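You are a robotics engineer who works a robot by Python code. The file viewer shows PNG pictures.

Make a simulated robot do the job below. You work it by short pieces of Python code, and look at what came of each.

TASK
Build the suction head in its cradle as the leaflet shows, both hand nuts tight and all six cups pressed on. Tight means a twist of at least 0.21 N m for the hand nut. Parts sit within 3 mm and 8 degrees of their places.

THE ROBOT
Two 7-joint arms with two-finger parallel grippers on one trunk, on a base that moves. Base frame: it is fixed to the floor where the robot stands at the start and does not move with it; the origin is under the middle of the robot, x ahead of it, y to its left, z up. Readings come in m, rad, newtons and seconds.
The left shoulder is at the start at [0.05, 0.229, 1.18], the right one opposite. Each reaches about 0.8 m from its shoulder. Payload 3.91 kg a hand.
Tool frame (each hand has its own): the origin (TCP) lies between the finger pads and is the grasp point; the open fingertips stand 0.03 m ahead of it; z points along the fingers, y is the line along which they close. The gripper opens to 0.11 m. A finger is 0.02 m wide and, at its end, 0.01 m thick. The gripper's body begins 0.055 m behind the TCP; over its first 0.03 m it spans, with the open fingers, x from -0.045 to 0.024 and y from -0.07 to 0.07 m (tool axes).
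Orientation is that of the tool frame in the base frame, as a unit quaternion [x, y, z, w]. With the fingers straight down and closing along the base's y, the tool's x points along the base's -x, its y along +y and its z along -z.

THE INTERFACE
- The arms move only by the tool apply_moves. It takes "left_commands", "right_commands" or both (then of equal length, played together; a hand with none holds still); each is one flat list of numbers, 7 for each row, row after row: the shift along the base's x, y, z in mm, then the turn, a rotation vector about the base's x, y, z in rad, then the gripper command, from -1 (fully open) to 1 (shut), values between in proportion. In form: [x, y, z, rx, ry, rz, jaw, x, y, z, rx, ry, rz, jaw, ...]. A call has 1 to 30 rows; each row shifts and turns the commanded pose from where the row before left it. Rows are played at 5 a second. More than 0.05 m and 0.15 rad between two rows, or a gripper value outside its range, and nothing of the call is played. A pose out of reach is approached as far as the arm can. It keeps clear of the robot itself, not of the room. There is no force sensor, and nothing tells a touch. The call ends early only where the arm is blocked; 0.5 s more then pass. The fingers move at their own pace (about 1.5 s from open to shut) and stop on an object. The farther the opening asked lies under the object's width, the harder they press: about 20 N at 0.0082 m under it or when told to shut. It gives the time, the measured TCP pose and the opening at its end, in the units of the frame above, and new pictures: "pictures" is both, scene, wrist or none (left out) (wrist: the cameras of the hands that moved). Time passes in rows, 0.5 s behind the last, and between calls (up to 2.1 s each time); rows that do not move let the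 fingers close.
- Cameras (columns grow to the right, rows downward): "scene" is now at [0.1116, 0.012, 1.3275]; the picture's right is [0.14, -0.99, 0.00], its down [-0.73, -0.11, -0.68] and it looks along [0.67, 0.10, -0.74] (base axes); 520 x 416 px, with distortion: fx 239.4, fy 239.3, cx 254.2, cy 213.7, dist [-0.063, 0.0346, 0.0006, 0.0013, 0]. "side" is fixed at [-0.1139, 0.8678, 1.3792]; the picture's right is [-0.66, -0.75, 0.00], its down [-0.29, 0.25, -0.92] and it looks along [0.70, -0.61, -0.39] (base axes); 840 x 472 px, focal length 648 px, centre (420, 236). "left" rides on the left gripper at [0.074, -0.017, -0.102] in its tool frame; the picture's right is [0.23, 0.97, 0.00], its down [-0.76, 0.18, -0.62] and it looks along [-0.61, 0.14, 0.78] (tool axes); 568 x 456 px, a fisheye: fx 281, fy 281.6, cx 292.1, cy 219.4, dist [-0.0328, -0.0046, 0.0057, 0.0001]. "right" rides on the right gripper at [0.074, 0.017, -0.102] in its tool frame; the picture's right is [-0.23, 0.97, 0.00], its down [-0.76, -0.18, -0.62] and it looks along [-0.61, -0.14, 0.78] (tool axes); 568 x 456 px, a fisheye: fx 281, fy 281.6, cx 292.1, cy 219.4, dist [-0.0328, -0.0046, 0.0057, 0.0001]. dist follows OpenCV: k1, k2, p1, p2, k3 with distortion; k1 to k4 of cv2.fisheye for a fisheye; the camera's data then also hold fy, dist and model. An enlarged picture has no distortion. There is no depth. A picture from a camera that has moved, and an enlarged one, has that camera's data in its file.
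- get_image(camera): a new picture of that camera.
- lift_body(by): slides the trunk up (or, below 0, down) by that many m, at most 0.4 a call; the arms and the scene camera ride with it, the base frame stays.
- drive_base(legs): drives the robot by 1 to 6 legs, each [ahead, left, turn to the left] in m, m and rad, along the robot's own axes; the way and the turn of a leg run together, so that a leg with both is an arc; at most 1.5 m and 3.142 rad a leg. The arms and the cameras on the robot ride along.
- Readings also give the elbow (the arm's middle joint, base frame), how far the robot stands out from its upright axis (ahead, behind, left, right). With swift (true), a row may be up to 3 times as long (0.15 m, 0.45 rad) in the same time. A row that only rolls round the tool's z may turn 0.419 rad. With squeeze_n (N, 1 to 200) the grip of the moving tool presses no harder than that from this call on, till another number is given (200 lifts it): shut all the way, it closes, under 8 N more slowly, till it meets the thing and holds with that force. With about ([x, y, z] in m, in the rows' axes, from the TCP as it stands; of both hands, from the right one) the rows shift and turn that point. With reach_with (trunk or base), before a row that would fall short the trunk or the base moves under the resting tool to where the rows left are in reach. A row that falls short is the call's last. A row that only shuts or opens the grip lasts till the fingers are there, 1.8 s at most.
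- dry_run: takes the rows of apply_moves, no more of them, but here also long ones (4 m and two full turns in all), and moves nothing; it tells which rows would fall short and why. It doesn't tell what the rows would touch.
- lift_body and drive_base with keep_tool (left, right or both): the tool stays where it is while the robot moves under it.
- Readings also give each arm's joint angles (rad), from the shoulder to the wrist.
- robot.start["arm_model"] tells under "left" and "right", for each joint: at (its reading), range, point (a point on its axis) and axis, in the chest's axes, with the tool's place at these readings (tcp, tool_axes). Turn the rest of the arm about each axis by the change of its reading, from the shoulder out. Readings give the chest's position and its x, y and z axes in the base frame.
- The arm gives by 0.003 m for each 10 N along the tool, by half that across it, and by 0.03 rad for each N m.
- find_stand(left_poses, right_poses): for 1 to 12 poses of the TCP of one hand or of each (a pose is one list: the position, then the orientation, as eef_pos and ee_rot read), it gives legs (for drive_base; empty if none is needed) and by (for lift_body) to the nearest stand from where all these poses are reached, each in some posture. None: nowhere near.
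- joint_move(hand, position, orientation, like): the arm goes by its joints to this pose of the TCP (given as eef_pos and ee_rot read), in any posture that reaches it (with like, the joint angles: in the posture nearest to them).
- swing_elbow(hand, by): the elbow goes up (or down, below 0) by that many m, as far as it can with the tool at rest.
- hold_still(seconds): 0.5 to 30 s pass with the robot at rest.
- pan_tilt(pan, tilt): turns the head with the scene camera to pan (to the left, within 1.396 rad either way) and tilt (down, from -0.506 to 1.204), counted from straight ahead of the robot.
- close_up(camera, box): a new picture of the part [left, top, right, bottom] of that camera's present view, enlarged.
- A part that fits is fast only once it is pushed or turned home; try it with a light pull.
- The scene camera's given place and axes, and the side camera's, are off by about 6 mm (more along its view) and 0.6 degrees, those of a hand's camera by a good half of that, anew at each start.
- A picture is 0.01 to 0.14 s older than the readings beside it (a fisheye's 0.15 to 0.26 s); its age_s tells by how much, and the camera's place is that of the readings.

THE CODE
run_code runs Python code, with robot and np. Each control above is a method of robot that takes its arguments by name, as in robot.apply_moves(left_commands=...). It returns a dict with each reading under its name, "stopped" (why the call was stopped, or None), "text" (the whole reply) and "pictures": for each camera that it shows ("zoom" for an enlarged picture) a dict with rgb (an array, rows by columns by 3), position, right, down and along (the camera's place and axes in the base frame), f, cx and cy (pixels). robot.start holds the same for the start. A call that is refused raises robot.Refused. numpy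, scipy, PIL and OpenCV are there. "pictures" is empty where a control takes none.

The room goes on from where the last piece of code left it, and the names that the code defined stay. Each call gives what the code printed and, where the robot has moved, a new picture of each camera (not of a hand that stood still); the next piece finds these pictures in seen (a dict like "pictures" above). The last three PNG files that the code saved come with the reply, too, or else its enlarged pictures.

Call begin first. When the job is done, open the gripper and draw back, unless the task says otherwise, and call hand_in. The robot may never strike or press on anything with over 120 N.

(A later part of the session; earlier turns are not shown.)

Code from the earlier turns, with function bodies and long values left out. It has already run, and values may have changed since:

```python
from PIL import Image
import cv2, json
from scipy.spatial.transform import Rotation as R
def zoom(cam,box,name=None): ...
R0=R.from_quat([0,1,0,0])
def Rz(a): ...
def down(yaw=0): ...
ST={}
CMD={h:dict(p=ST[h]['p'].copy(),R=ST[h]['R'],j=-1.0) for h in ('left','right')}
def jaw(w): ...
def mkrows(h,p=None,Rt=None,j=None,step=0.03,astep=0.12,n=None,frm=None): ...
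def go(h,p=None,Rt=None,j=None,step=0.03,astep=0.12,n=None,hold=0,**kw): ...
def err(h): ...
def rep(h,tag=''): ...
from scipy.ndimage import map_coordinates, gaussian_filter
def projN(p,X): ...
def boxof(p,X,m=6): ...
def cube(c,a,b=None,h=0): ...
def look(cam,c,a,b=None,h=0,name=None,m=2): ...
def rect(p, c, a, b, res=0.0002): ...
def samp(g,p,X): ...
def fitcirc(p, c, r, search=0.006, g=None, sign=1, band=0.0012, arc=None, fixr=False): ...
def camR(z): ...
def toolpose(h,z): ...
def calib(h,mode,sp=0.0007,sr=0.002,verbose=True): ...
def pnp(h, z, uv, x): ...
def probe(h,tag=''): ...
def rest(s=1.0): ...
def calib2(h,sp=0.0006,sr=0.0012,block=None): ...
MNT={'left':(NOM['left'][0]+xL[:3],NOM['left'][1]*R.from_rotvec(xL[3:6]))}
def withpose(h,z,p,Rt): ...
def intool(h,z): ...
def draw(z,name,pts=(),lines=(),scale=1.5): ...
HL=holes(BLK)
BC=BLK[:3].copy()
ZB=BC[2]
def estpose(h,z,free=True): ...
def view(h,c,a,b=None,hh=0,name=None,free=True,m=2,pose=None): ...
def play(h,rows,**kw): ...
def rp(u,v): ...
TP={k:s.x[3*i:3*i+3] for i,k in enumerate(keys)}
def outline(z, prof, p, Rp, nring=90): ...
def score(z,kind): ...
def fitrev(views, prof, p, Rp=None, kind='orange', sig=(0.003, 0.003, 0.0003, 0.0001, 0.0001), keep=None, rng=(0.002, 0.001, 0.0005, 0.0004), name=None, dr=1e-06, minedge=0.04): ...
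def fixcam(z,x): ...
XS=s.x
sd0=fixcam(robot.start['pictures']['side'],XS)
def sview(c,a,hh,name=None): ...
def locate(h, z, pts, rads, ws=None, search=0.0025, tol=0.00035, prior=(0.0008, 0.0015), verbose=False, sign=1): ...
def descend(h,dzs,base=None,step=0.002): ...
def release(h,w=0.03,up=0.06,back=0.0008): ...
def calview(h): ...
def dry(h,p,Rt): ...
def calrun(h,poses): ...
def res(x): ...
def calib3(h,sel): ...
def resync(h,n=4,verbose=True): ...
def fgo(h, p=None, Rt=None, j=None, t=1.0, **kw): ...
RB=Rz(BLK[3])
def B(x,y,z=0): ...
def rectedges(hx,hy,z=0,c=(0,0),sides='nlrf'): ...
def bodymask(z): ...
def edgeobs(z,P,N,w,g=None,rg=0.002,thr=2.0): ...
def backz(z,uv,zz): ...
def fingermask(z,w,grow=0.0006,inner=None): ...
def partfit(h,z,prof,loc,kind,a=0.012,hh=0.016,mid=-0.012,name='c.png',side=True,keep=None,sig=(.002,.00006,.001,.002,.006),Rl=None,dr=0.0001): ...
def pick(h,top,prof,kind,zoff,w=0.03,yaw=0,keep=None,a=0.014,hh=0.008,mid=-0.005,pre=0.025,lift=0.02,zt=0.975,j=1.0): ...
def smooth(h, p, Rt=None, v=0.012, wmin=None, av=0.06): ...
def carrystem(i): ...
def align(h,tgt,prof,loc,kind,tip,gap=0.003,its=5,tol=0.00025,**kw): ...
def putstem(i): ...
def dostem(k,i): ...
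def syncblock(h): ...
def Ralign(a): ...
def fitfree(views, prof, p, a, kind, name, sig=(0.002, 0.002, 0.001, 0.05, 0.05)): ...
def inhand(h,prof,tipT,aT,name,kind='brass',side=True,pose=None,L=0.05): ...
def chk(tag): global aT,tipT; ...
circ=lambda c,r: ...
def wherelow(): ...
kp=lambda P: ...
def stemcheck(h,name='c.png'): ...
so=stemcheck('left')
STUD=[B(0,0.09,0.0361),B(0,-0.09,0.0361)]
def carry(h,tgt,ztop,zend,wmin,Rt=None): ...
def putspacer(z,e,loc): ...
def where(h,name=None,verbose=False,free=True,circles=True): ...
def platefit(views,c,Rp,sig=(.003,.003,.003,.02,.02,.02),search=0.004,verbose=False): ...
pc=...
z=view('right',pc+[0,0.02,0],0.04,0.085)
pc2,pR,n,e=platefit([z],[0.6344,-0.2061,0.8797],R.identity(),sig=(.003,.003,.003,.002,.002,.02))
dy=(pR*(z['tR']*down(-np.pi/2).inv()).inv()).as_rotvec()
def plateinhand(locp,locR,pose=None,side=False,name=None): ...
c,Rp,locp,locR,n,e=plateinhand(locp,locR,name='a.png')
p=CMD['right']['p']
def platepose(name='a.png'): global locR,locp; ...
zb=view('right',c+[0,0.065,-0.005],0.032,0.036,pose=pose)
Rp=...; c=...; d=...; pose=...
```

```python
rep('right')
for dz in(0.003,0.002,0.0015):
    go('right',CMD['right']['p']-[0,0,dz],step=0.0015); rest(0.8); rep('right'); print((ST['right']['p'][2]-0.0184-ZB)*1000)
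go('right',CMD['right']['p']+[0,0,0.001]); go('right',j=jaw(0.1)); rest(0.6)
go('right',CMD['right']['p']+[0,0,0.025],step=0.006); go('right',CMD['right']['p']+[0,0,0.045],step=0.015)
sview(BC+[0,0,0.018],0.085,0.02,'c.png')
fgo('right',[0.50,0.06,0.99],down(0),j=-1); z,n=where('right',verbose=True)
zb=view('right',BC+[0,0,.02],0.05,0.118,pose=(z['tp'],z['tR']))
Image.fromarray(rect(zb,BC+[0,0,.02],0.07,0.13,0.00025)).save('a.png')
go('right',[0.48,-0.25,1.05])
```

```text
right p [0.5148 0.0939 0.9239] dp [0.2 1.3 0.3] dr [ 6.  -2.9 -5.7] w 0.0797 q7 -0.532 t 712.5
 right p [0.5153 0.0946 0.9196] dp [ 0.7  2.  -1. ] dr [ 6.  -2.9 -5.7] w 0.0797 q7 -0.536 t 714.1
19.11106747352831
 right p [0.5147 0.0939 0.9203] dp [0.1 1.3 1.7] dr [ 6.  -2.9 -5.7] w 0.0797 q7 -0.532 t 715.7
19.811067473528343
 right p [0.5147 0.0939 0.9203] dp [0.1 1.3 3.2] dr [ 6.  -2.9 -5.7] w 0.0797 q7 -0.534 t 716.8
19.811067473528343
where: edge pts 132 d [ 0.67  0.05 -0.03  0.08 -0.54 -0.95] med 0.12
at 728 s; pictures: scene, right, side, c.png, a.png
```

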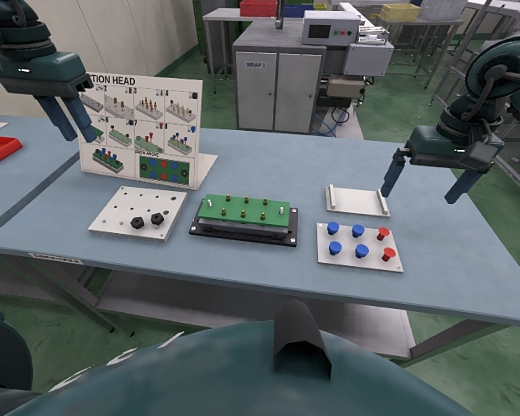

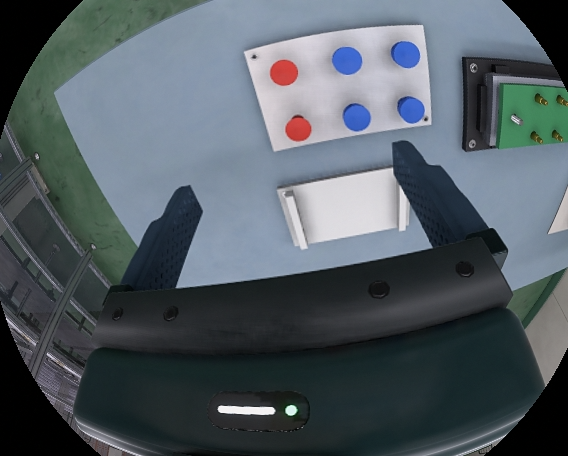

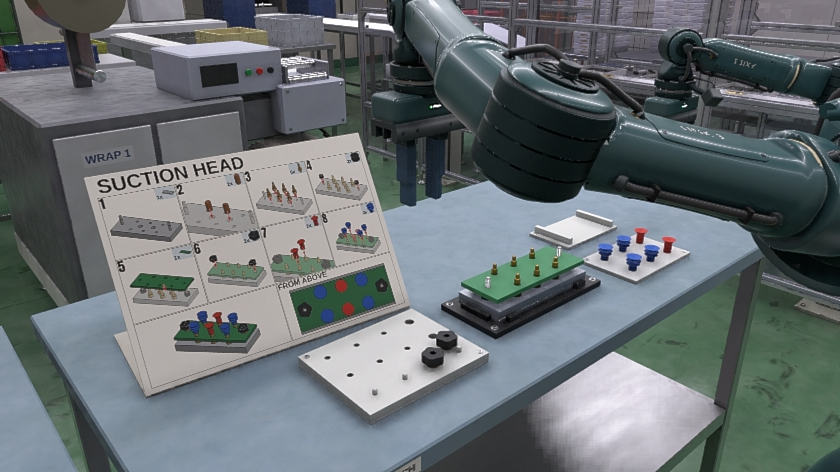

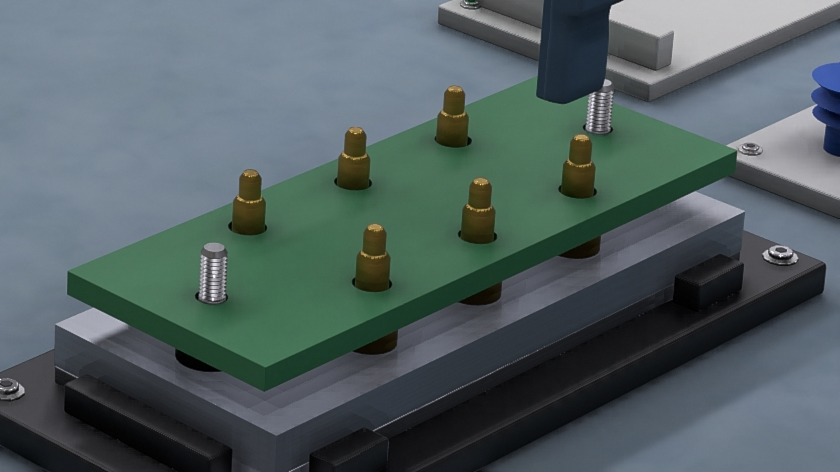

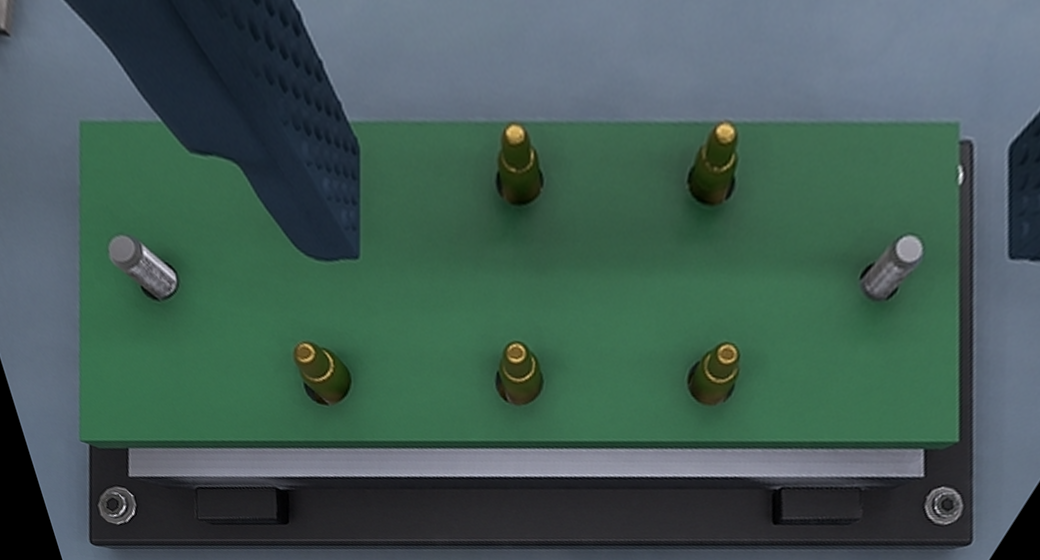

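```python
fgo('left',[0.50,0.36,1.0],down(0),j=-1); resync('left',2)
NV={}
for k in('nutL','nutR'):
    c=TP[k]; fgo('left',[c[0]+0.06,c[1]+0.015,0.96],down(0)); z=view('left',c-[0,0,.006],0.02,0.02,0.008); NV[k]=z
ims=[]
for k in NV:
    z=NV[k]; c,r_,e=fitcirc(z,TP[k],0.0043,0.002); print(k,c,r_,e)
    g=gaussian_filter(z['rgb'].astype(float).mean(-1),0.8); th=np.radians(np.arange(0,360,2.)); U=np.stack([np.cos(th),np.sin(th),0*th],1); rr=np.arange(0.011,0.02,0.00003)
    v=samp(g,z,c+U[:,None]*rr[None,:,None]); ro=rr[gaussian_filter(v,(0,3),order=(0,1)).argmax(1)]
    f5=(ro*np.exp(-5j*th)).mean()*2; f10=(ro*np.exp(-10j*th)).mean()*2; print(' mean',ro.mean(),'a5',abs(f5),'lobe at',np.degrees(-np.angle(f5)/5),'a10',abs(f10),np.degrees(-np.angle(f10)/10),'min/max',ro.min(),ro.max()); print(np.round(ro[:37]*1000,1))
    ims.append(np.clip(rect(z,c,0.022,0.022,0.00008).astype(float)*1.8,0,255).astype(np.uint8))
Image.fromarray(np.concatenate(ims,1)).save('a.png')
```

```text
resync [0.4 0.3 1. ] [ 2.6  1.9 -0.1]
nutL [0.451  0.359  0.8858] 0.004620082650611613 4.8755672598295354e-05
 mean 0.01475416666666673 a5 0.0011366739265388655 lobe at -18.085861316052565 a10 1.050409799785725e-05 5.3955276577234095 min/max 0.013280000000000038 0.01643000000000009
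[14.4 14.2 14.  13.9 13.7 13.6 13.5 13.4 13.3 13.3 13.3 13.4 13.5 13.6 13.7 13.9 14.  14.2 14.5 14.6 14.8 15.  15.2 15.4 15.5 15.5 15.6 15.7 15.7 15.6 15.6
 15.5 15.4 15.3 15.1 14.9 14.8]
nutR [0.4712 0.3143 0.8857] 0.004691558826143177 0.00010331512228639985
 mean 0.014856000000000064 a5 0.0010959429916813292 lobe at -3.4157864512669454 a10 0.00018194468281642432 15.69433550501732 min/max 0.013250000000000038 0.019370000000000144
[15.5 15.4 15.3 15.3 15.2 15.  14.8 14.6 14.5 14.3 14.1 13.9 13.8 13.6 13.5 13.4 13.3 13.3 13.3 13.3 13.4 13.5 13.6 13.8 14.  14.2 14.4 14.6 14.8 14.9 15.1
 15.4 15.5 15.5 15.7 15.8 15.8]
at 737 s; pictures: scene, left, side, a.png
```

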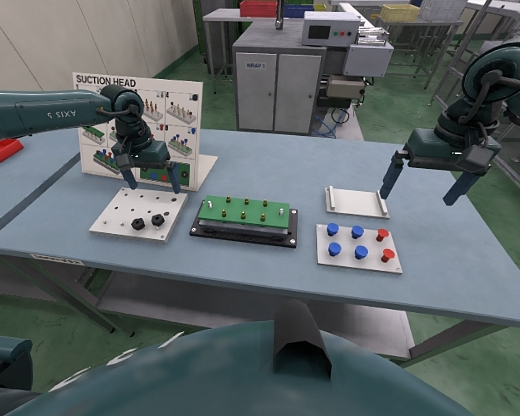

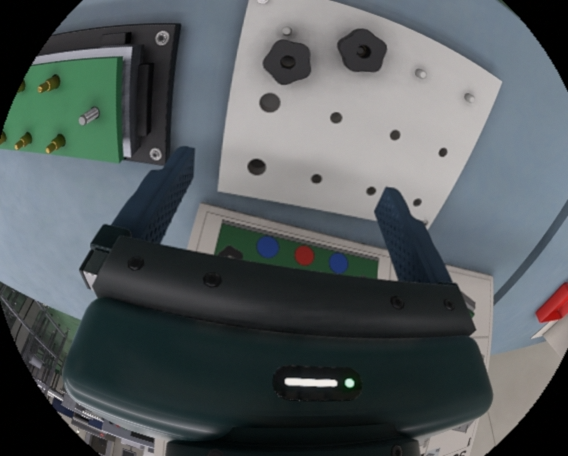

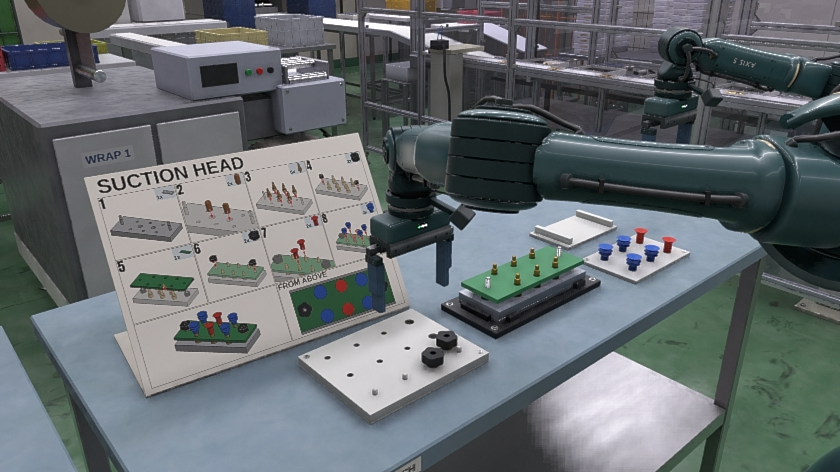

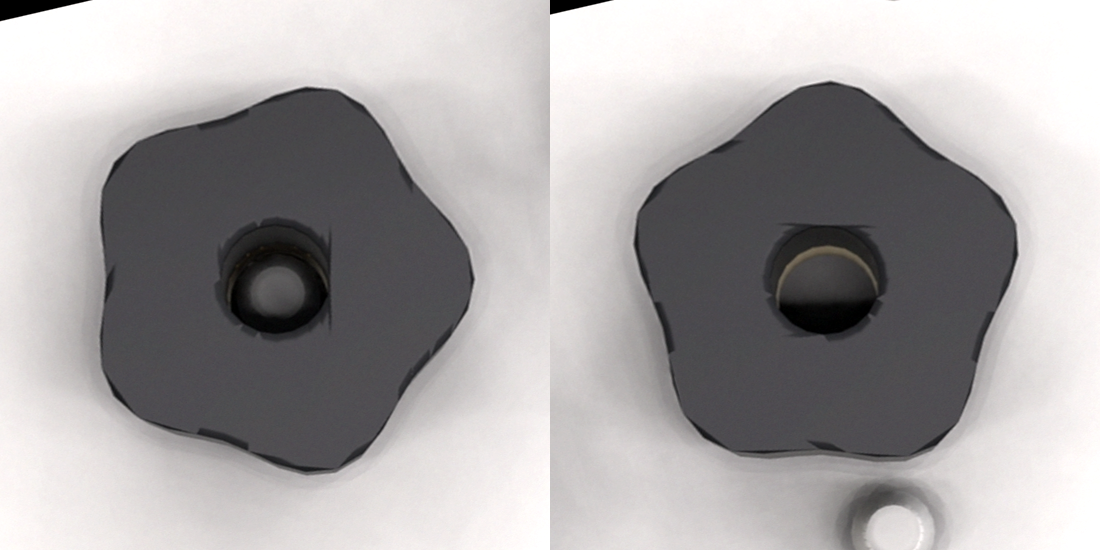

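```python
NH=0.014
def nutoutline(z,p,Rp):
    th=np.linspace(0,2*np.pi,180,endpoint=False); r=0.01455+0.0012*np.cos(5*th); ring=np.stack([r*np.cos(th),r*np.sin(th),0*th],1)
    T=np.roll(ring,-1,0)-np.roll(ring,1,0); T/=np.linalg.norm(T,axis=1)[:,None]; W=lambda X:Rp.apply(X)+p
    H,Wd=z['rgb'].shape[:2]; S=3; mask=np.zeros((H*S,Wd*S),np.uint8)
    for hh in np.linspace(-NH,0,30): cv2.fillPoly(mask,[np.round(((projN(z,W(ring+[0,0,hh]))+.5)*S-.5)*16).astype(np.int32)],255,8,4)
    P=[ring,ring-[0,0,NH]]; Tn=[T,T]
    cam=Rp.inv().apply(z['position']-p); cr=np.cross(T,cam-ring)[:,2]
    for i in np.where(cr*np.roll(cr,-1)<0)[0]:
        hs=np.linspace(-NH+.0005,-.0005,20); P.append(ring[i]+np.outer(hs,[0,0,1])); Tn.append(np.tile([0,0,1.],(20,1)))
    P=np.concatenate(P);Tn=np.concatenate(Tn); uv=projN(z,W(P)); t2=projN(z,W(P+Tn*1e-4))-uv; t2/=np.linalg.norm(t2,axis=1)[:,None]; N=np.stack([t2[:,1],-t2[:,0]],1)
    ms=lambda q:map_coordinates(mask,[(q[:,1]+.5)*S-.5,(q[:,0]+.5)*S-.5],order=0,mode='nearest')>0
    a=ms(uv+N*.9);b=ms(uv-N*.9); ok=(a!=b)&(uv[:,0]>8)&(uv[:,1]>8)&(uv[:,0]<Wd-8)&(uv[:,1]<H-8)
    return P[ok],np.where(a[:,None],-N,N)[ok]
def nscore(z):
    im=gaussian_filter(z['rgb'].astype(float),(0.8,0.8,0)); return -np.clip(im.max(-1),0,110)/60-3*np.clip((im.max(-1)-im.min(-1))/(im.sum(-1)+25),0,0.15)
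def fitnut(views,p,Rp,sig=(.002,.002,.0005,.004,.004,.1),name=None,rng=(.002,.001,.0006,.0004)):
    p=np.array(p,float); x=np.zeros(6); sg=np.array(sig); SC=[nscore(z) for z in views]; pose=lambda x:(p+x[:3],R.from_rotvec(x[3:])*Rp)
    for rg in rng:
        data=[]
        for z,g in zip(views,SC):
            pp,RR=pose(x); P,N=nutoutline(z,pp,RR); uv=projN(z,RR.apply(P)+pp); pxm=z['f']/((pp-z['position'])@z['along'])
            if 'mask' in z: k=z['mask'][uv[:,1].astype(int),uv[:,0].astype(int)]==0; P,N,uv=P[k],N[k],uv[k]
            L=max(rg*pxm,2.5); t=np.arange(-L-3,L+3,0.1); Q=uv[:,None]+N[:,None]*t[None,:,None]
            v=map_coordinates(g,[Q[...,1],Q[...,0]],order=1,mode='nearest'); d=-gaussian_filter(v,(0,8),order=(0,1))*10; d[:,:30]=0;d[:,-30:]=0; k=d.argmax(1); ok=(d.max(1)>0.04)&(k>30)&(k<len(t)-31)
            data.append((z,P[ok],N[ok],(uv+N*t[k][:,None])[ok],pxm))
        def res(x):
            pp,RR=pose(x); return np.concatenate([((projN(z,RR.apply(P)+pp)-E)*N).sum(1)/pxm for z,P,N,E,pxm in data])
        for it in range(4):
            r0=res(x); wt=1/np.sqrt(1+(r0/max(rg/4,.00012))**2)/0.0004; J=np.stack([(res(x+np.eye(6)[i]*1e-6)-r0)/1e-6 for i in range(6)],1)
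            x=x+np.linalg.lstsq(np.r_[J*wt[:,None],np.diag(1/sg)],np.r_[-r0*wt,-x/sg],rcond=None)[0]
    pp,RR=pose(x); r0=res(x)
    if name:
        ims=[]
        for z,P,N,E,pxm in data:
            sc=560/z['rgb'].shape[0]; im=cv2.resize(np.clip(z['rgb']*1.4,0,255).astype(np.uint8),None,fx=sc,fy=sc,interpolation=cv2.INTER_CUBIC)
            for U_,col in((projN(z,RR.apply(nutoutline(z,pp,RR)[0])+pp),(255,255,0)),(E,(255,0,255))):
                for u in U_: cv2.circle(im,tuple(int(a) for a in np.round(((u+.5)*sc-.5)*16)),11,col,-1,cv2.LINE_AA,4)
            ims.append(im)
        Image.fromarray(np.concatenate(ims,1)).save(name)
    return pp,RR,dict(n=len(r0),med=round(float(np.median(np.abs(r0)))*1000,3))
def yawof(Rp): v=Rp.apply([1,0,0]); return np.arctan2(v[1],v[0])
def nutviews(h,c,pose=None,side=True,free=True):
    z=view(h,c-[0,0,.008],0.019,0.019,0.012,pose=pose,free=free); z['mask']=fingermask(z,ST[h]['w'],0.0006,0.0003); vs=[z]
    if side:
        zs=sview(c-[0,0,.012],0.02,0.02); zs.update(tp=z['tp'],tR=z['tR']); zs['mask']=fingermask(zs,ST[h]['w']); vs.append(zs)
    return vs
def picknut(c,lobe):
    yaw=lobe-np.pi/2; ty=Rz(yaw).apply([0,1,0]); c=np.array(c)
    go('left',[c[0],c[1],0.975],down(yaw),j=jaw(0.039)); fgo('left',c+ty*0.001+[0,0,0.04],step=0.012)
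    vs=nutviews('left',c,side=False); pp,RR,inf=fitnut(vs,c,Rz(lobe),name='a.png'); z=vs[0]
    dy=yawof(RR)-(yawof(z['tR']*R0.inv())+np.pi/2); dy=(dy+np.pi)%(2*np.pi)-np.pi; d=pp+ty*0.00095-z['tp']; print('pre',np.round(d*1000,2),dy,inf); assert abs(dy)<0.12 and np.linalg.norm(d[:2])<0.004
    go('left',[CMD['left']['p'][0]+d[0],CMD['left']['p'][1]+d[1],c[2]+0.0177],Rz(dy)*CMD['left']['R'],step=0.006); rest(0.6)
    go('left',j=1.0); rest(0.8); rep('left'); go('left',CMD['left']['p']+[0,0,0.018],step=0.002); rest(0.8); rep('left')
picknut([0.4507,0.359,0.8858],np.radians(197.9))
nloc=np.array([0,-0.00095,0.0177]); nR=R0.inv()*Rz(np.pi/2)
def nutinhand(pose=None,side=True,name='c.png',free=True,sig=(.0015,.0015,.001,.004,.004,.05)):
    global nloc,nR
    pose=pose or estpose('left',robot.get_image(camera='left')['pictures']['left'],free); c=pose[0]+pose[1].apply(nloc)
    pp,RR,inf=fitnut(nutviews('left',c,pose,side),c,pose[1]*nR,sig=sig,name=name)
    l=pose[1].inv().apply(pp-pose[0]); r_=pose[1].inv()*RR; return pp,RR,l,r_,inf
pp,RR,l,r_,inf=nutinhand(side=False); print(l*1000,(nR.inv()*r_).as_rotvec(),inf)
```

```text
pre [  0.37   0.96 -39.21] 0.024674274843212274 {'n': 233, 'med': 0.111}
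 left p [0.4498 0.3584 0.9038] dp [-0.3 -1.3  0.3] dr [ 4.9 -3.5 -4.5] w 0.0298 q7 -0.644 t 746.3
 left p [0.4483 0.3596 0.9202] dp [-1.8 -0.1 -1.3] dr [ 3.3 -2.3 -4.5] w 0.0298 q7 -0.649 t 749.4
[-0.2192  0.0656 16.8802] [ 0.0006 -0.0006 -0.0057] {'n': 161, 'med': 0.08}
at 749 s; pictures: scene, left, side, a.png, c.png
```

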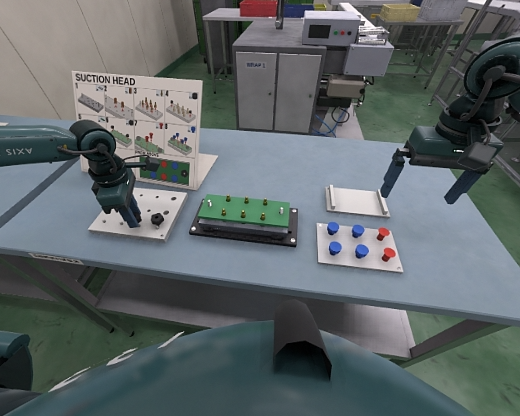

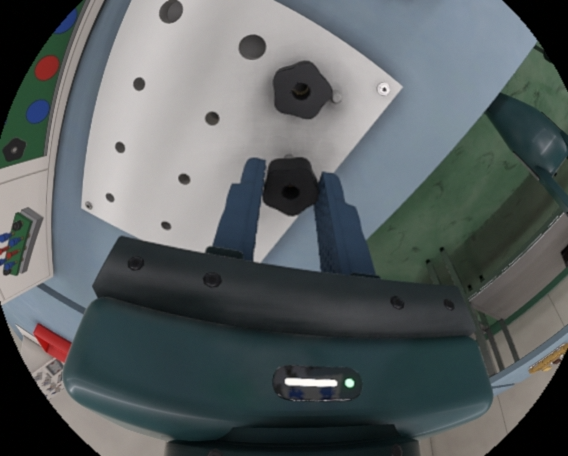

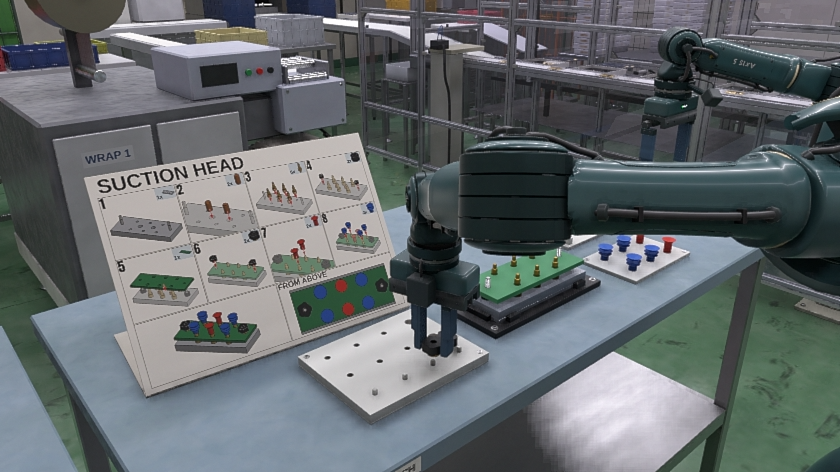

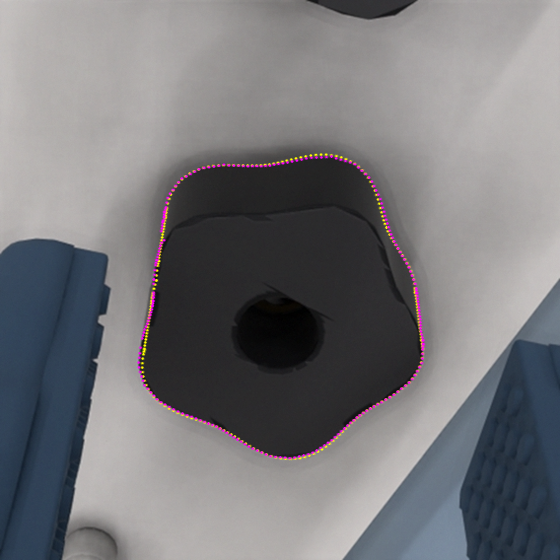

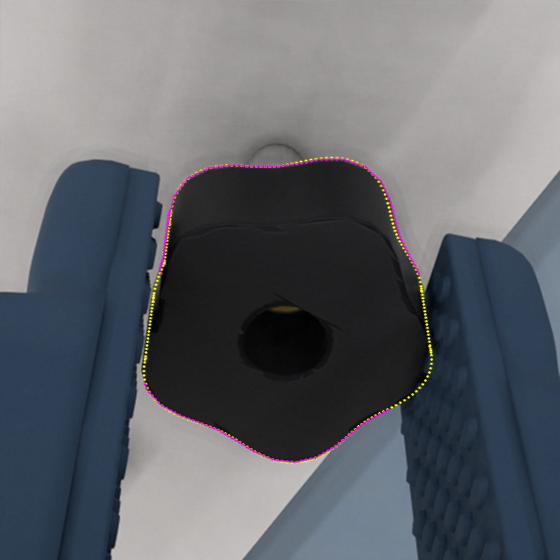

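```python
nloc=np.array([-0.0002,0,0.0169]); nR=r_
LM=dict(pts=[],rads=[],zr=0.02,edges=[(rectedges(.04,.11,z=0.02,c=(-0.0004,0.0001)),'green')])
p=CMD['left']['p']; smooth('left',[p[0],p[1],0.94],wmin=0.025,v=0.008); smooth('left',[0.515,0.33,0.94],down(0.9),wmin=0.025,av=0.08)
smooth('left',[0.515,0.27,0.968],down(0),wmin=0.025,av=0.08); smooth('left',[STUD[1][0],STUD[1][1],0.968],wmin=0.025); smooth('left',[STUD[1][0],STUD[1][1],0.961],wmin=0.025,v=0.005); rest(1)
def nutmeas(s,name='c.png',free=True,side=True):
    global nloc,nR
    z,n=where('left',free=free); pp,RR,l,r_,inf=nutinhand((z['tp'],z['tR']),side=side,name=name,sig=(.001,.0003,.0008,.003,.003,.05)); nloc,nR=l,r_
    e=pp+RR.apply([0,0,-0.019])-STUD[s]
    print(n,'e',np.round(e*1000,2),'loc',np.round(l*1000,2),'tilt',np.round(RR.apply([0,0,1])[:2]*1000,1),'lobe',round(np.degrees(yawof(RR))%72,1),inf,'lag',np.round((z['tp']-CMD['left']['p'])*1000,1),np.round((z['tR']*CMD['left']['R'].inv()).as_rotvec()*1000,1),'q7',ST['left']['q'][6])
    return z,e
z,e=nutmeas(1,'a.png')
YAW=0.0
def turn(h,dyaw,dz=0,astep=0.12,j=None):
    global YAW
    n=max(1,int(np.ceil(abs(dyaw)/astep))); j=CMD[h]['j'] if j is None else j
    play(h,[[0,0,dz*1000/n,0,0,dyaw/n,j]]*n); YAW+=dyaw
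turn('left',4.7,astep=0.1); rest(1); z,e=nutmeas(1,'b.png')
```

```text
5 e [ 0.55 -2.02  3.39] loc [-0.22  0.04 16.87] tilt [-2.   0.7] lobe 17.8 {'n': 187, 'med': 0.106} lag [ 0.2 -2.  -3.5] [-1.5 -2.9 -2.7] q7 -2.059
9 e [-2.23 -1.27  6.42] loc [ 0.19  0.06 15.74] tilt [1.4 2. ] lobe 71.1 {'n': 210, 'med': 0.158} lag [-2.2 -1.4 -1.7] [-4.1  1.9 -0.7] q7 2.534
at 776 s; pictures: scene, left, side, a.png, b.png
```

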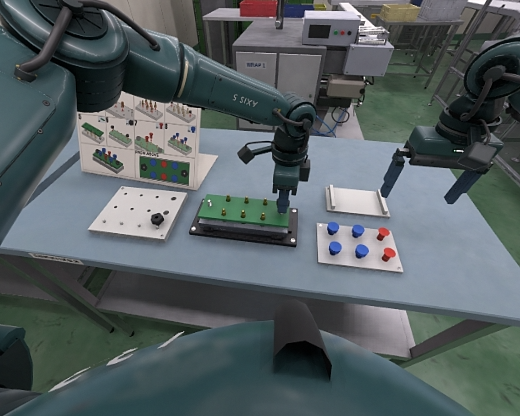

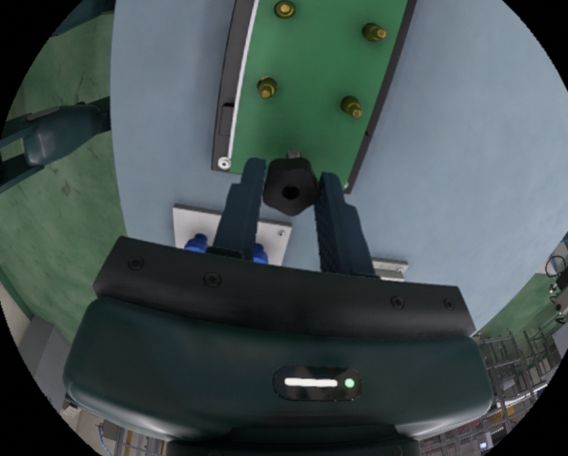

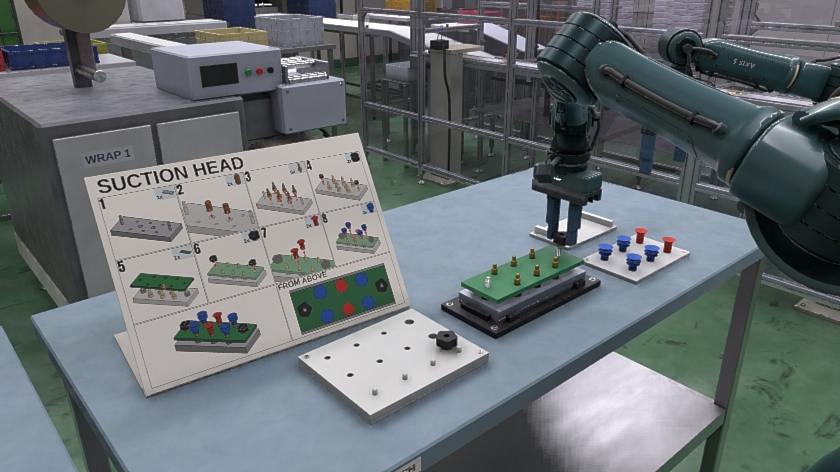

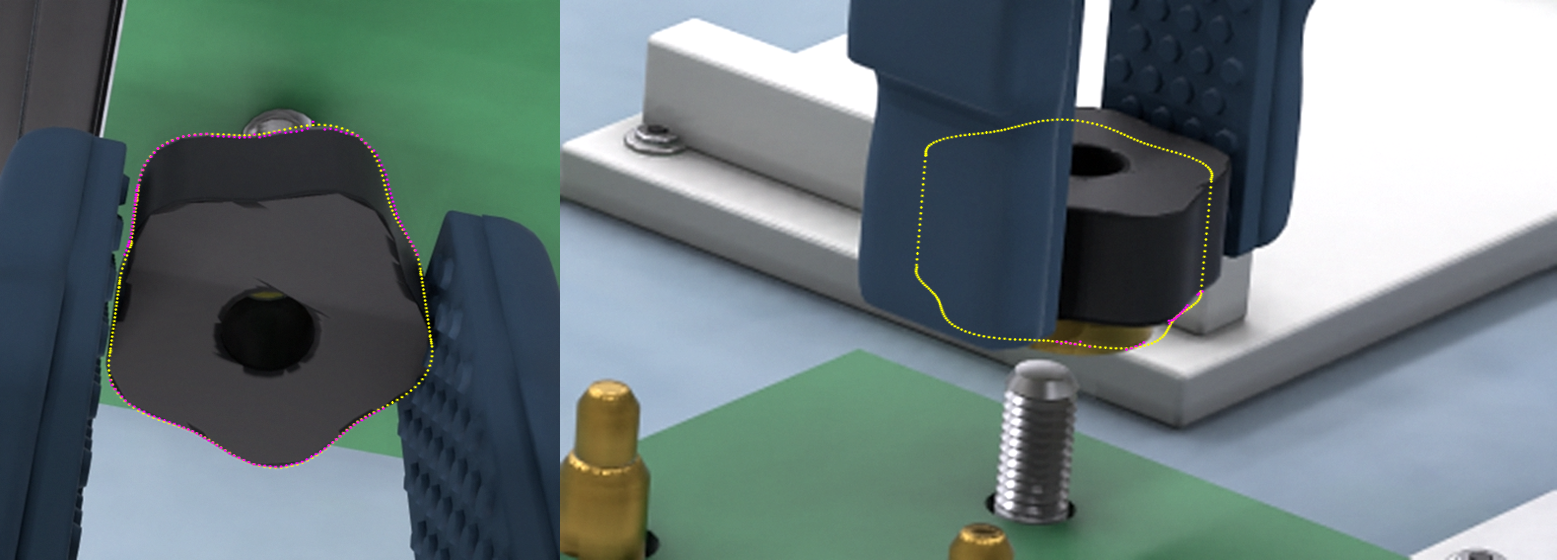

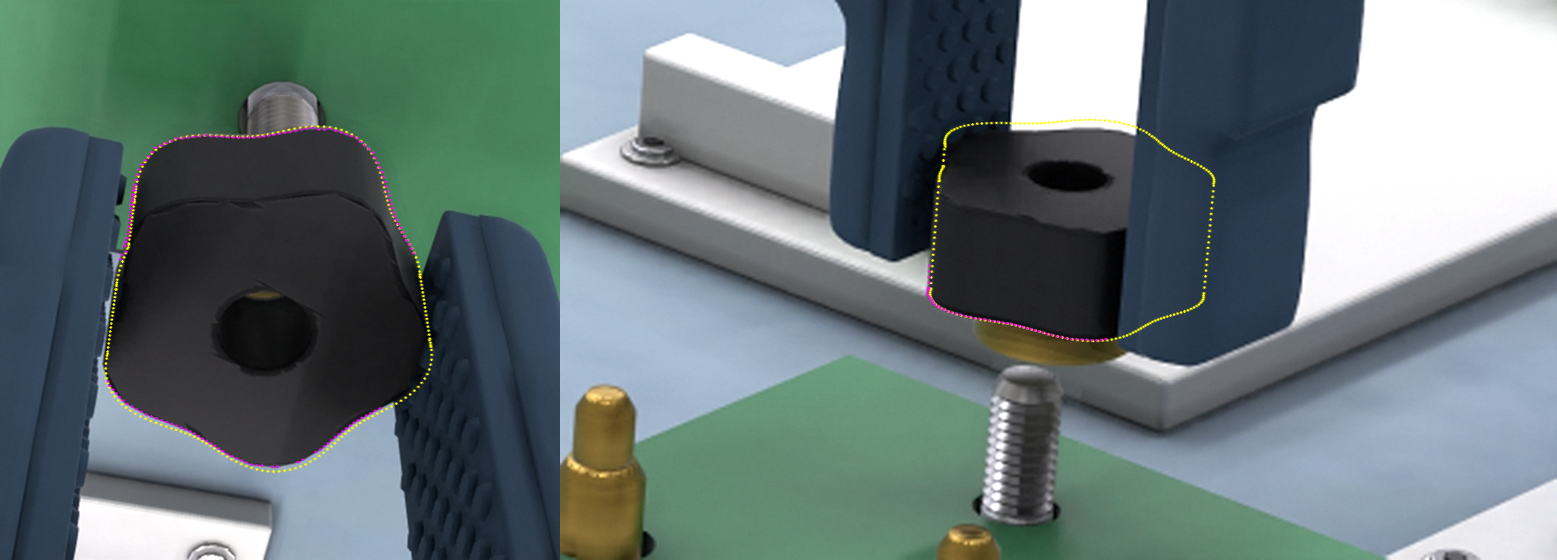

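```python
NH=0.013
rep('left'); z,n=where('left',verbose=True,name='a.png'); print((z['tp']-CMD['left']['p'])*1000)
z,e=nutmeas(1,'b.png'); z,e=nutmeas(1,'b.png')
zs=sview(STUD[1]+[0,0,0.008],0.016,0.018)
c=STUD[1]+e
for rb in(0.008,0.009,0.01):
    pp,RR,inf=fitrev([zs],[(rb,0),(rb,0.006)],c,kind='brass',sig=(.001,.001,.003,.001,.001),keep=lambda P:P[:,2]<0.001,dr=0.001,name='c.png' if rb==0.009 else None); print(rb,(pp-STUD[1])*1000,inf)
```

```text
left p [0.5129 0.002  0.9588] dp [-2.2 -2.1 -2.2] dr [-2.8  2.8  1.1] w 0.0298 q7 2.534 t 775.6
where: edge pts 230 d [-0.99  0.   -1.01 -1.11  0.3  -0.57] med 0.14
[-2.2364 -1.3568 -1.6521]
9 e [-2.34 -1.38  5.46] loc [ 0.08 -0.04 16.69] tilt [1.6 1.8] lobe 70.7 {'n': 231, 'med': 0.086} lag [-2.2 -1.4 -1.7] [-4.1  1.9 -0.7] q7 2.534
9 e [-2.33 -1.38  5.43] loc [ 0.07 -0.03 16.75] tilt [1.8 1.5] lobe 70.5 {'n': 232, 'med': 0.085} lag [-2.2 -1.4 -1.6] [-4.2  1.9 -0.6] q7 2.534
0.008 [-1.9191 -1.0692  5.2422] {'x': array([ 0.41,  0.31, -0.18, -0.  ,  0.01,  0.49]), 'n': 44, 'med': 0.021}
0.009 [-1.951  -1.1036  5.2792] {'x': array([ 0.38,  0.28, -0.15, -0.01,  0.02, -0.43]), 'n': 45, 'med': 0.022}
0.01 [-1.9638 -1.1235  5.2979] {'x': array([ 0.37,  0.26, -0.13, -0.01,  0.03, -1.39]), 'n': 43, 'med': 0.023}
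at 776 s; pictures: a.png, b.png, c.png
```

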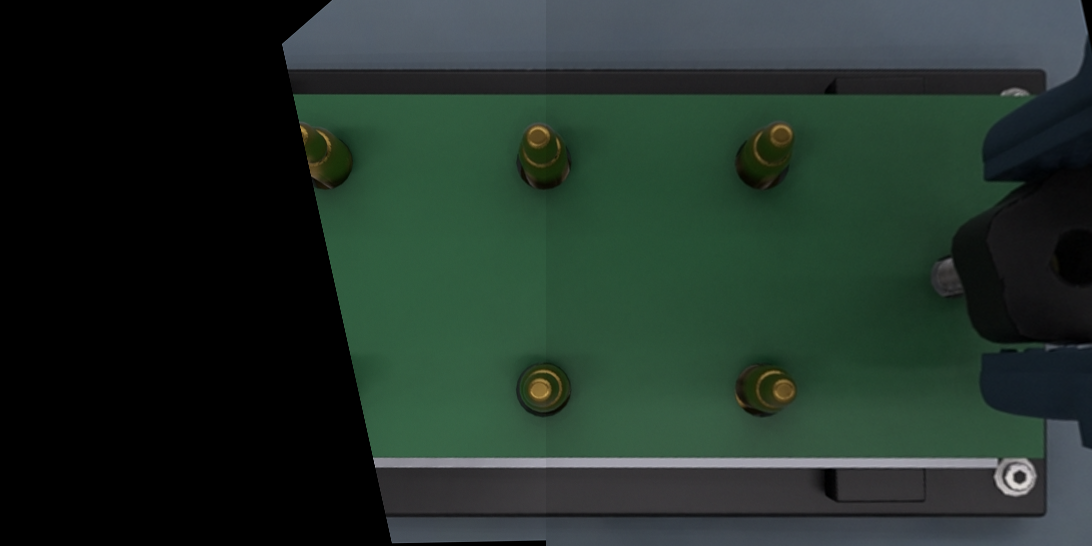

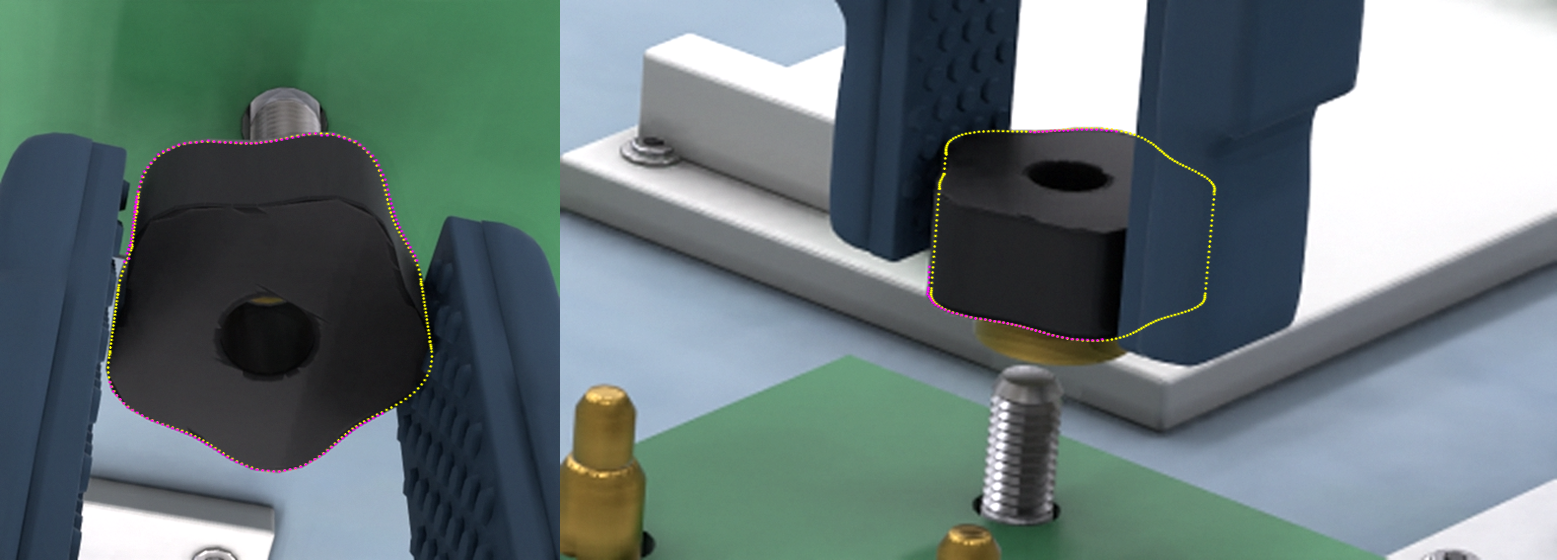

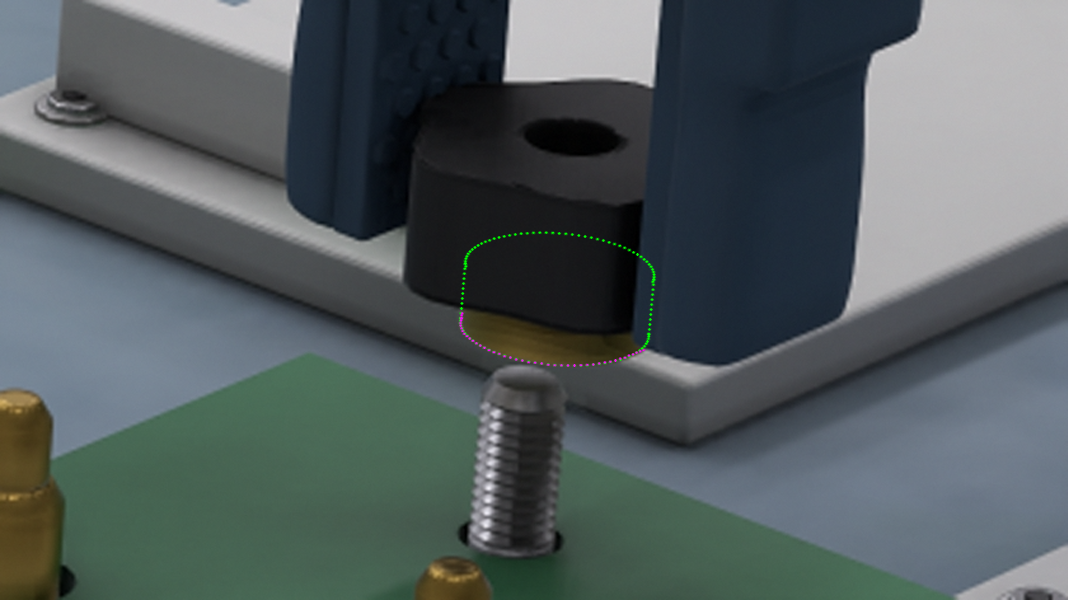

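```python
go('left',CMD['left']['p']+[0.0022,0.0013,0]); rest(1); z,e=nutmeas(1,None); rep('left')
for k in range(3):
    turn('left',-4.7/3,astep=0.1); rest(1); z,e=nutmeas(1,'b.png'); rep('left')
turn('left',4.7,astep=0.1); rest(1); z,e=nutmeas(1,'c.png'); rep('left')
```

```text
9 e [-0.03  0.34  6.57] loc [ 0.22 -0.11 16.38] tilt [ 2.4 -0.8] lobe 70.6 {'n': 233, 'med': 0.056} lag [-2.  -1.1 -0.9] [-3.6  2.2 -1. ] q7 2.527
 left p [0.5152 0.0046 0.9596] dp [-2.1 -0.8 -1.4] dr [-2.8  2.8 -1.8] w 0.0298 q7 2.527 t 777.3
7 e [-1.25 -1.56  3.2 ] loc [ 0.65 -0.12 15.76] tilt [-1.5 -1.1] lobe 52.7 {'n': 166, 'med': 0.066} lag [-4.1 -3.  -4.9] [1.1 3.1 0.3] q7 1.025
 left p [0.5166 0.0038 0.9599] dp [-0.7 -1.6 -1.1] dr [ 0.   4.  -1.7] w 0.0298 q7 1.025 t 781.8
2 e [0.64 0.85 6.53] loc [ 0.61 -0.07 15.84] tilt [-3.2  0.8] lobe 35.2 {'n': 214, 'med': 0.069} lag [-1.7  0.1 -1.4] [ 3.5 -3.4  1. ] q7 -0.504
 left p [0.5162 0.0035 0.9603] dp [-1.1 -1.9 -0.7] dr [ 4.2 -4.3  1.3] w 0.0298 q7 -0.504 t 786.4
6 e [ 1.35 -1.56  5.4 ] loc [ 0.9  -0.15 15.34] tilt [7.  3.3] lobe 17.2 {'n': 195, 'med': 0.052} lag [ 0.2 -2.6 -3.1] [-3.8  2.3 -1.3] q7 -2.07
 left p [0.5162 0.0036 0.9604] dp [-1.1 -1.8 -0.6] dr [-2. -0. -2.] w 0.0298 q7 -2.07 t 790.9
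9 e [0.   2.48 6.51] loc [ 0.75 -0.12 15.51] tilt [ 0.1 -1.9] lobe 70.1 {'n': 208, 'med': 0.089} lag [-2.1  0.5 -1.8] [-3.9  0.6 -5.5] q7 2.531
 left p [0.5161 0.0039 0.9598] dp [-1.2 -1.5 -1.2] dr [-4.3 -1.4 -4.6] w 0.0298 q7 2.531 t 802.2
at 802 s; pictures: scene, side, b.png, c.png
```

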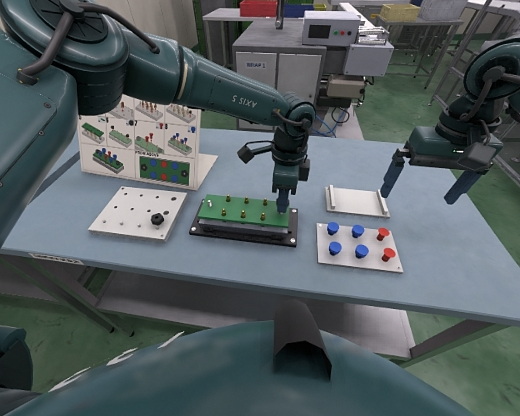

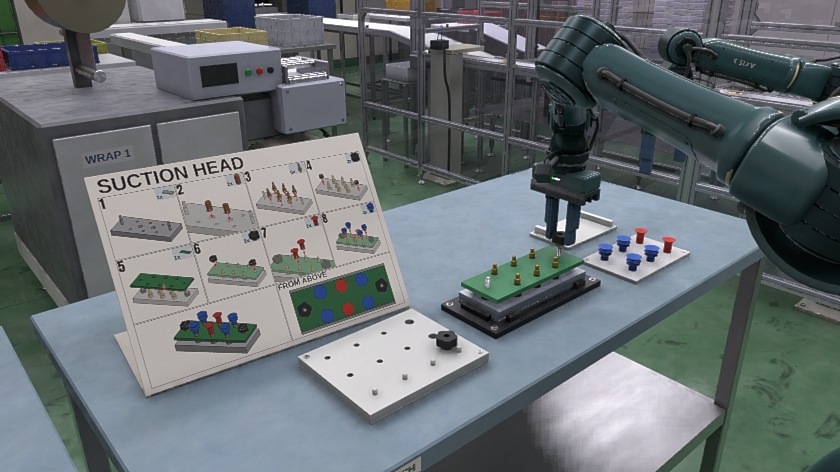

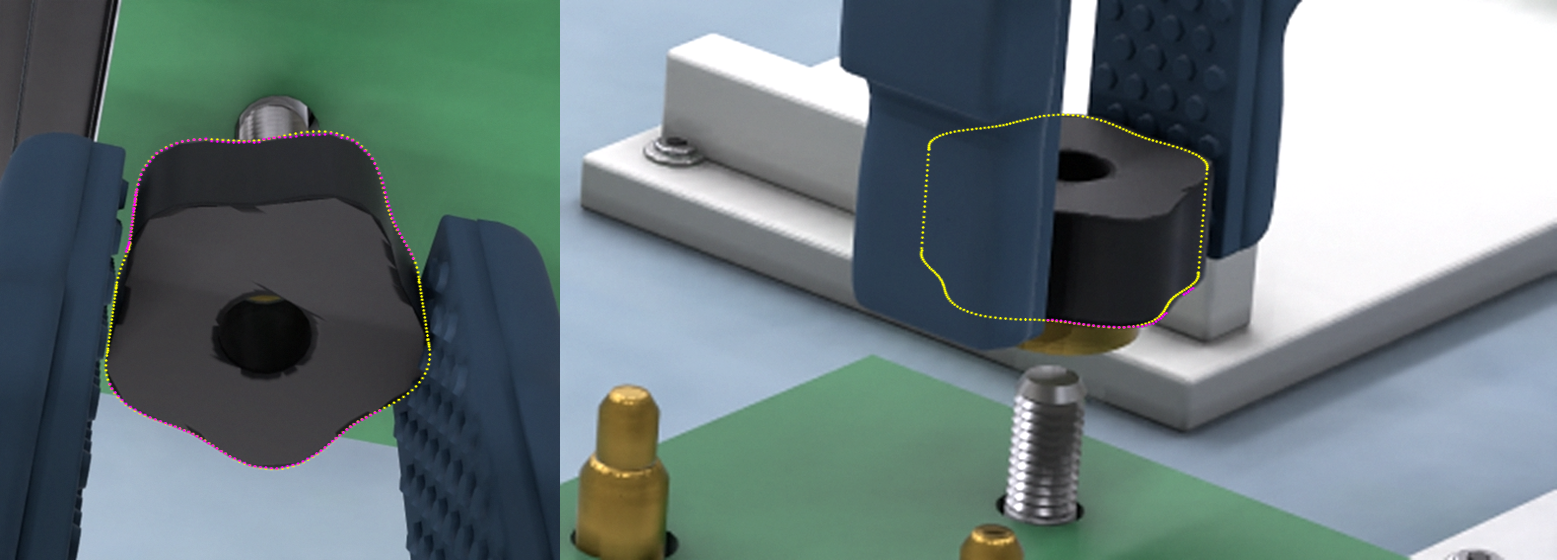

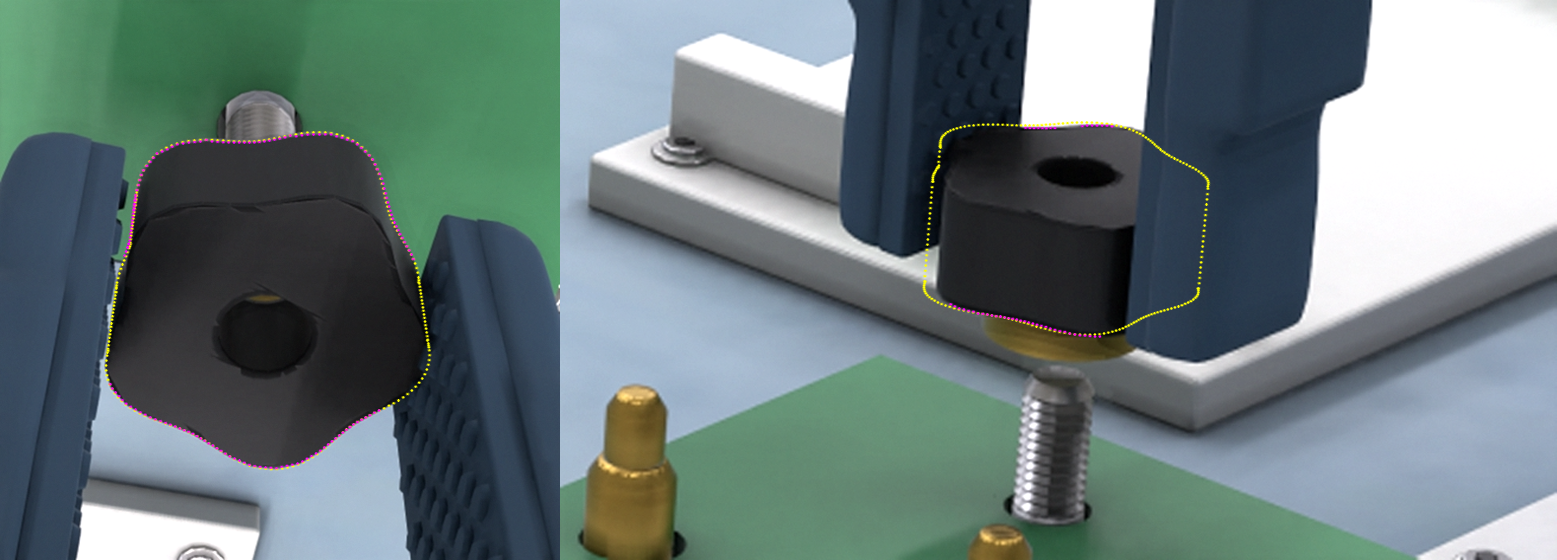

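```python
PC=[-0.0004,0.0001]
def silhouette(cam):
    P,N=rectedges(.04,.11,z=0.02,c=PC); out=((cam-P)*N).sum(1)>0; P=P.copy(); P[out,2]-=0.008; return P,N
_where=where
def where(h,**kw):
    cam=ST[h]['p']+ST[h]['R'].apply(MNT[h][0]); LM['edges']=[(silhouette(cam),'green')]
    if cam[0]<BC[0]-0.065: LM['edges'].append((rectedges(.045,.10,sides='n'),None))
    return _where(h,**kw)
nloc=np.array([0.0001,0,0.0167])
def nutmeas(s,name='c.png',free=True,side=True):
    z,n=where('left',free=free); pp,RR,l,r_,inf=nutinhand((z['tp'],z['tR']),side=side,name=name,sig=(.0006,.0003,.0005,.003,.003,.05))
    global nR; nR=R0.inv()*Rz(yawof(R0*r_))
    e=pp+RR.apply([0,0,-0.019])-STUD[s]
    print(n,'e',np.round(e*1000,2),'loc',np.round(l*1000,2),'tilt',np.round(RR.apply([0,0,1])[:2]*1000,1),'lobe',round(np.degrees(yawof(RR))%72,1),'inhand',round(np.degrees(yawof(R0*r_)),1),inf,'tool',np.round((z['tp']-STUD[s])*1000,1),'read',np.round((ST['left']['p']-STUD[s])*1000,1))
    return z,e
def bossside(s,e,name=None):
    zs=sview(STUD[s]+e*[0,0,1]+[0,0,0.003],0.016,0.018)
    pp,RR,inf=fitrev([zs],[(0.00855,0),(0.00855,0.006)],STUD[s]+e,kind='brass',sig=(.0005,.0005,.003,.001,.001),keep=lambda P:P[:,2]<0.001,dr=0.0001,name=name); d=pp-STUD[s]
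    lat=np.cross([0,0,1],pp-zs['position']); lat/=np.linalg.norm(lat); print('   boss',np.round(d*1000,2),'across side view',round(d@lat*1000,2),inf['n']); return d
where('left',verbose=True,name='a.png')
z,e=nutmeas(1,'b.png'); bossside(1,e,'c.png');
```

```text
where: edge pts 229 d [-1.36  1.62 -1.31 -1.68  0.34 -0.99] med 0.15
9 e [0.   0.43 5.65] loc [ 0.18 -0.1  16.37] tilt [ 0.5 -3.3] lobe 70.4 inhand 89.4 {'n': 234, 'med': 0.058} tool [ 0.1  0.2 41. ] read [ 1.  -0.2 41.6]
   boss [-0.08  0.37  5.51] across side view 0.15 43
at 802 s; pictures: a.png, b.png, c.png
```

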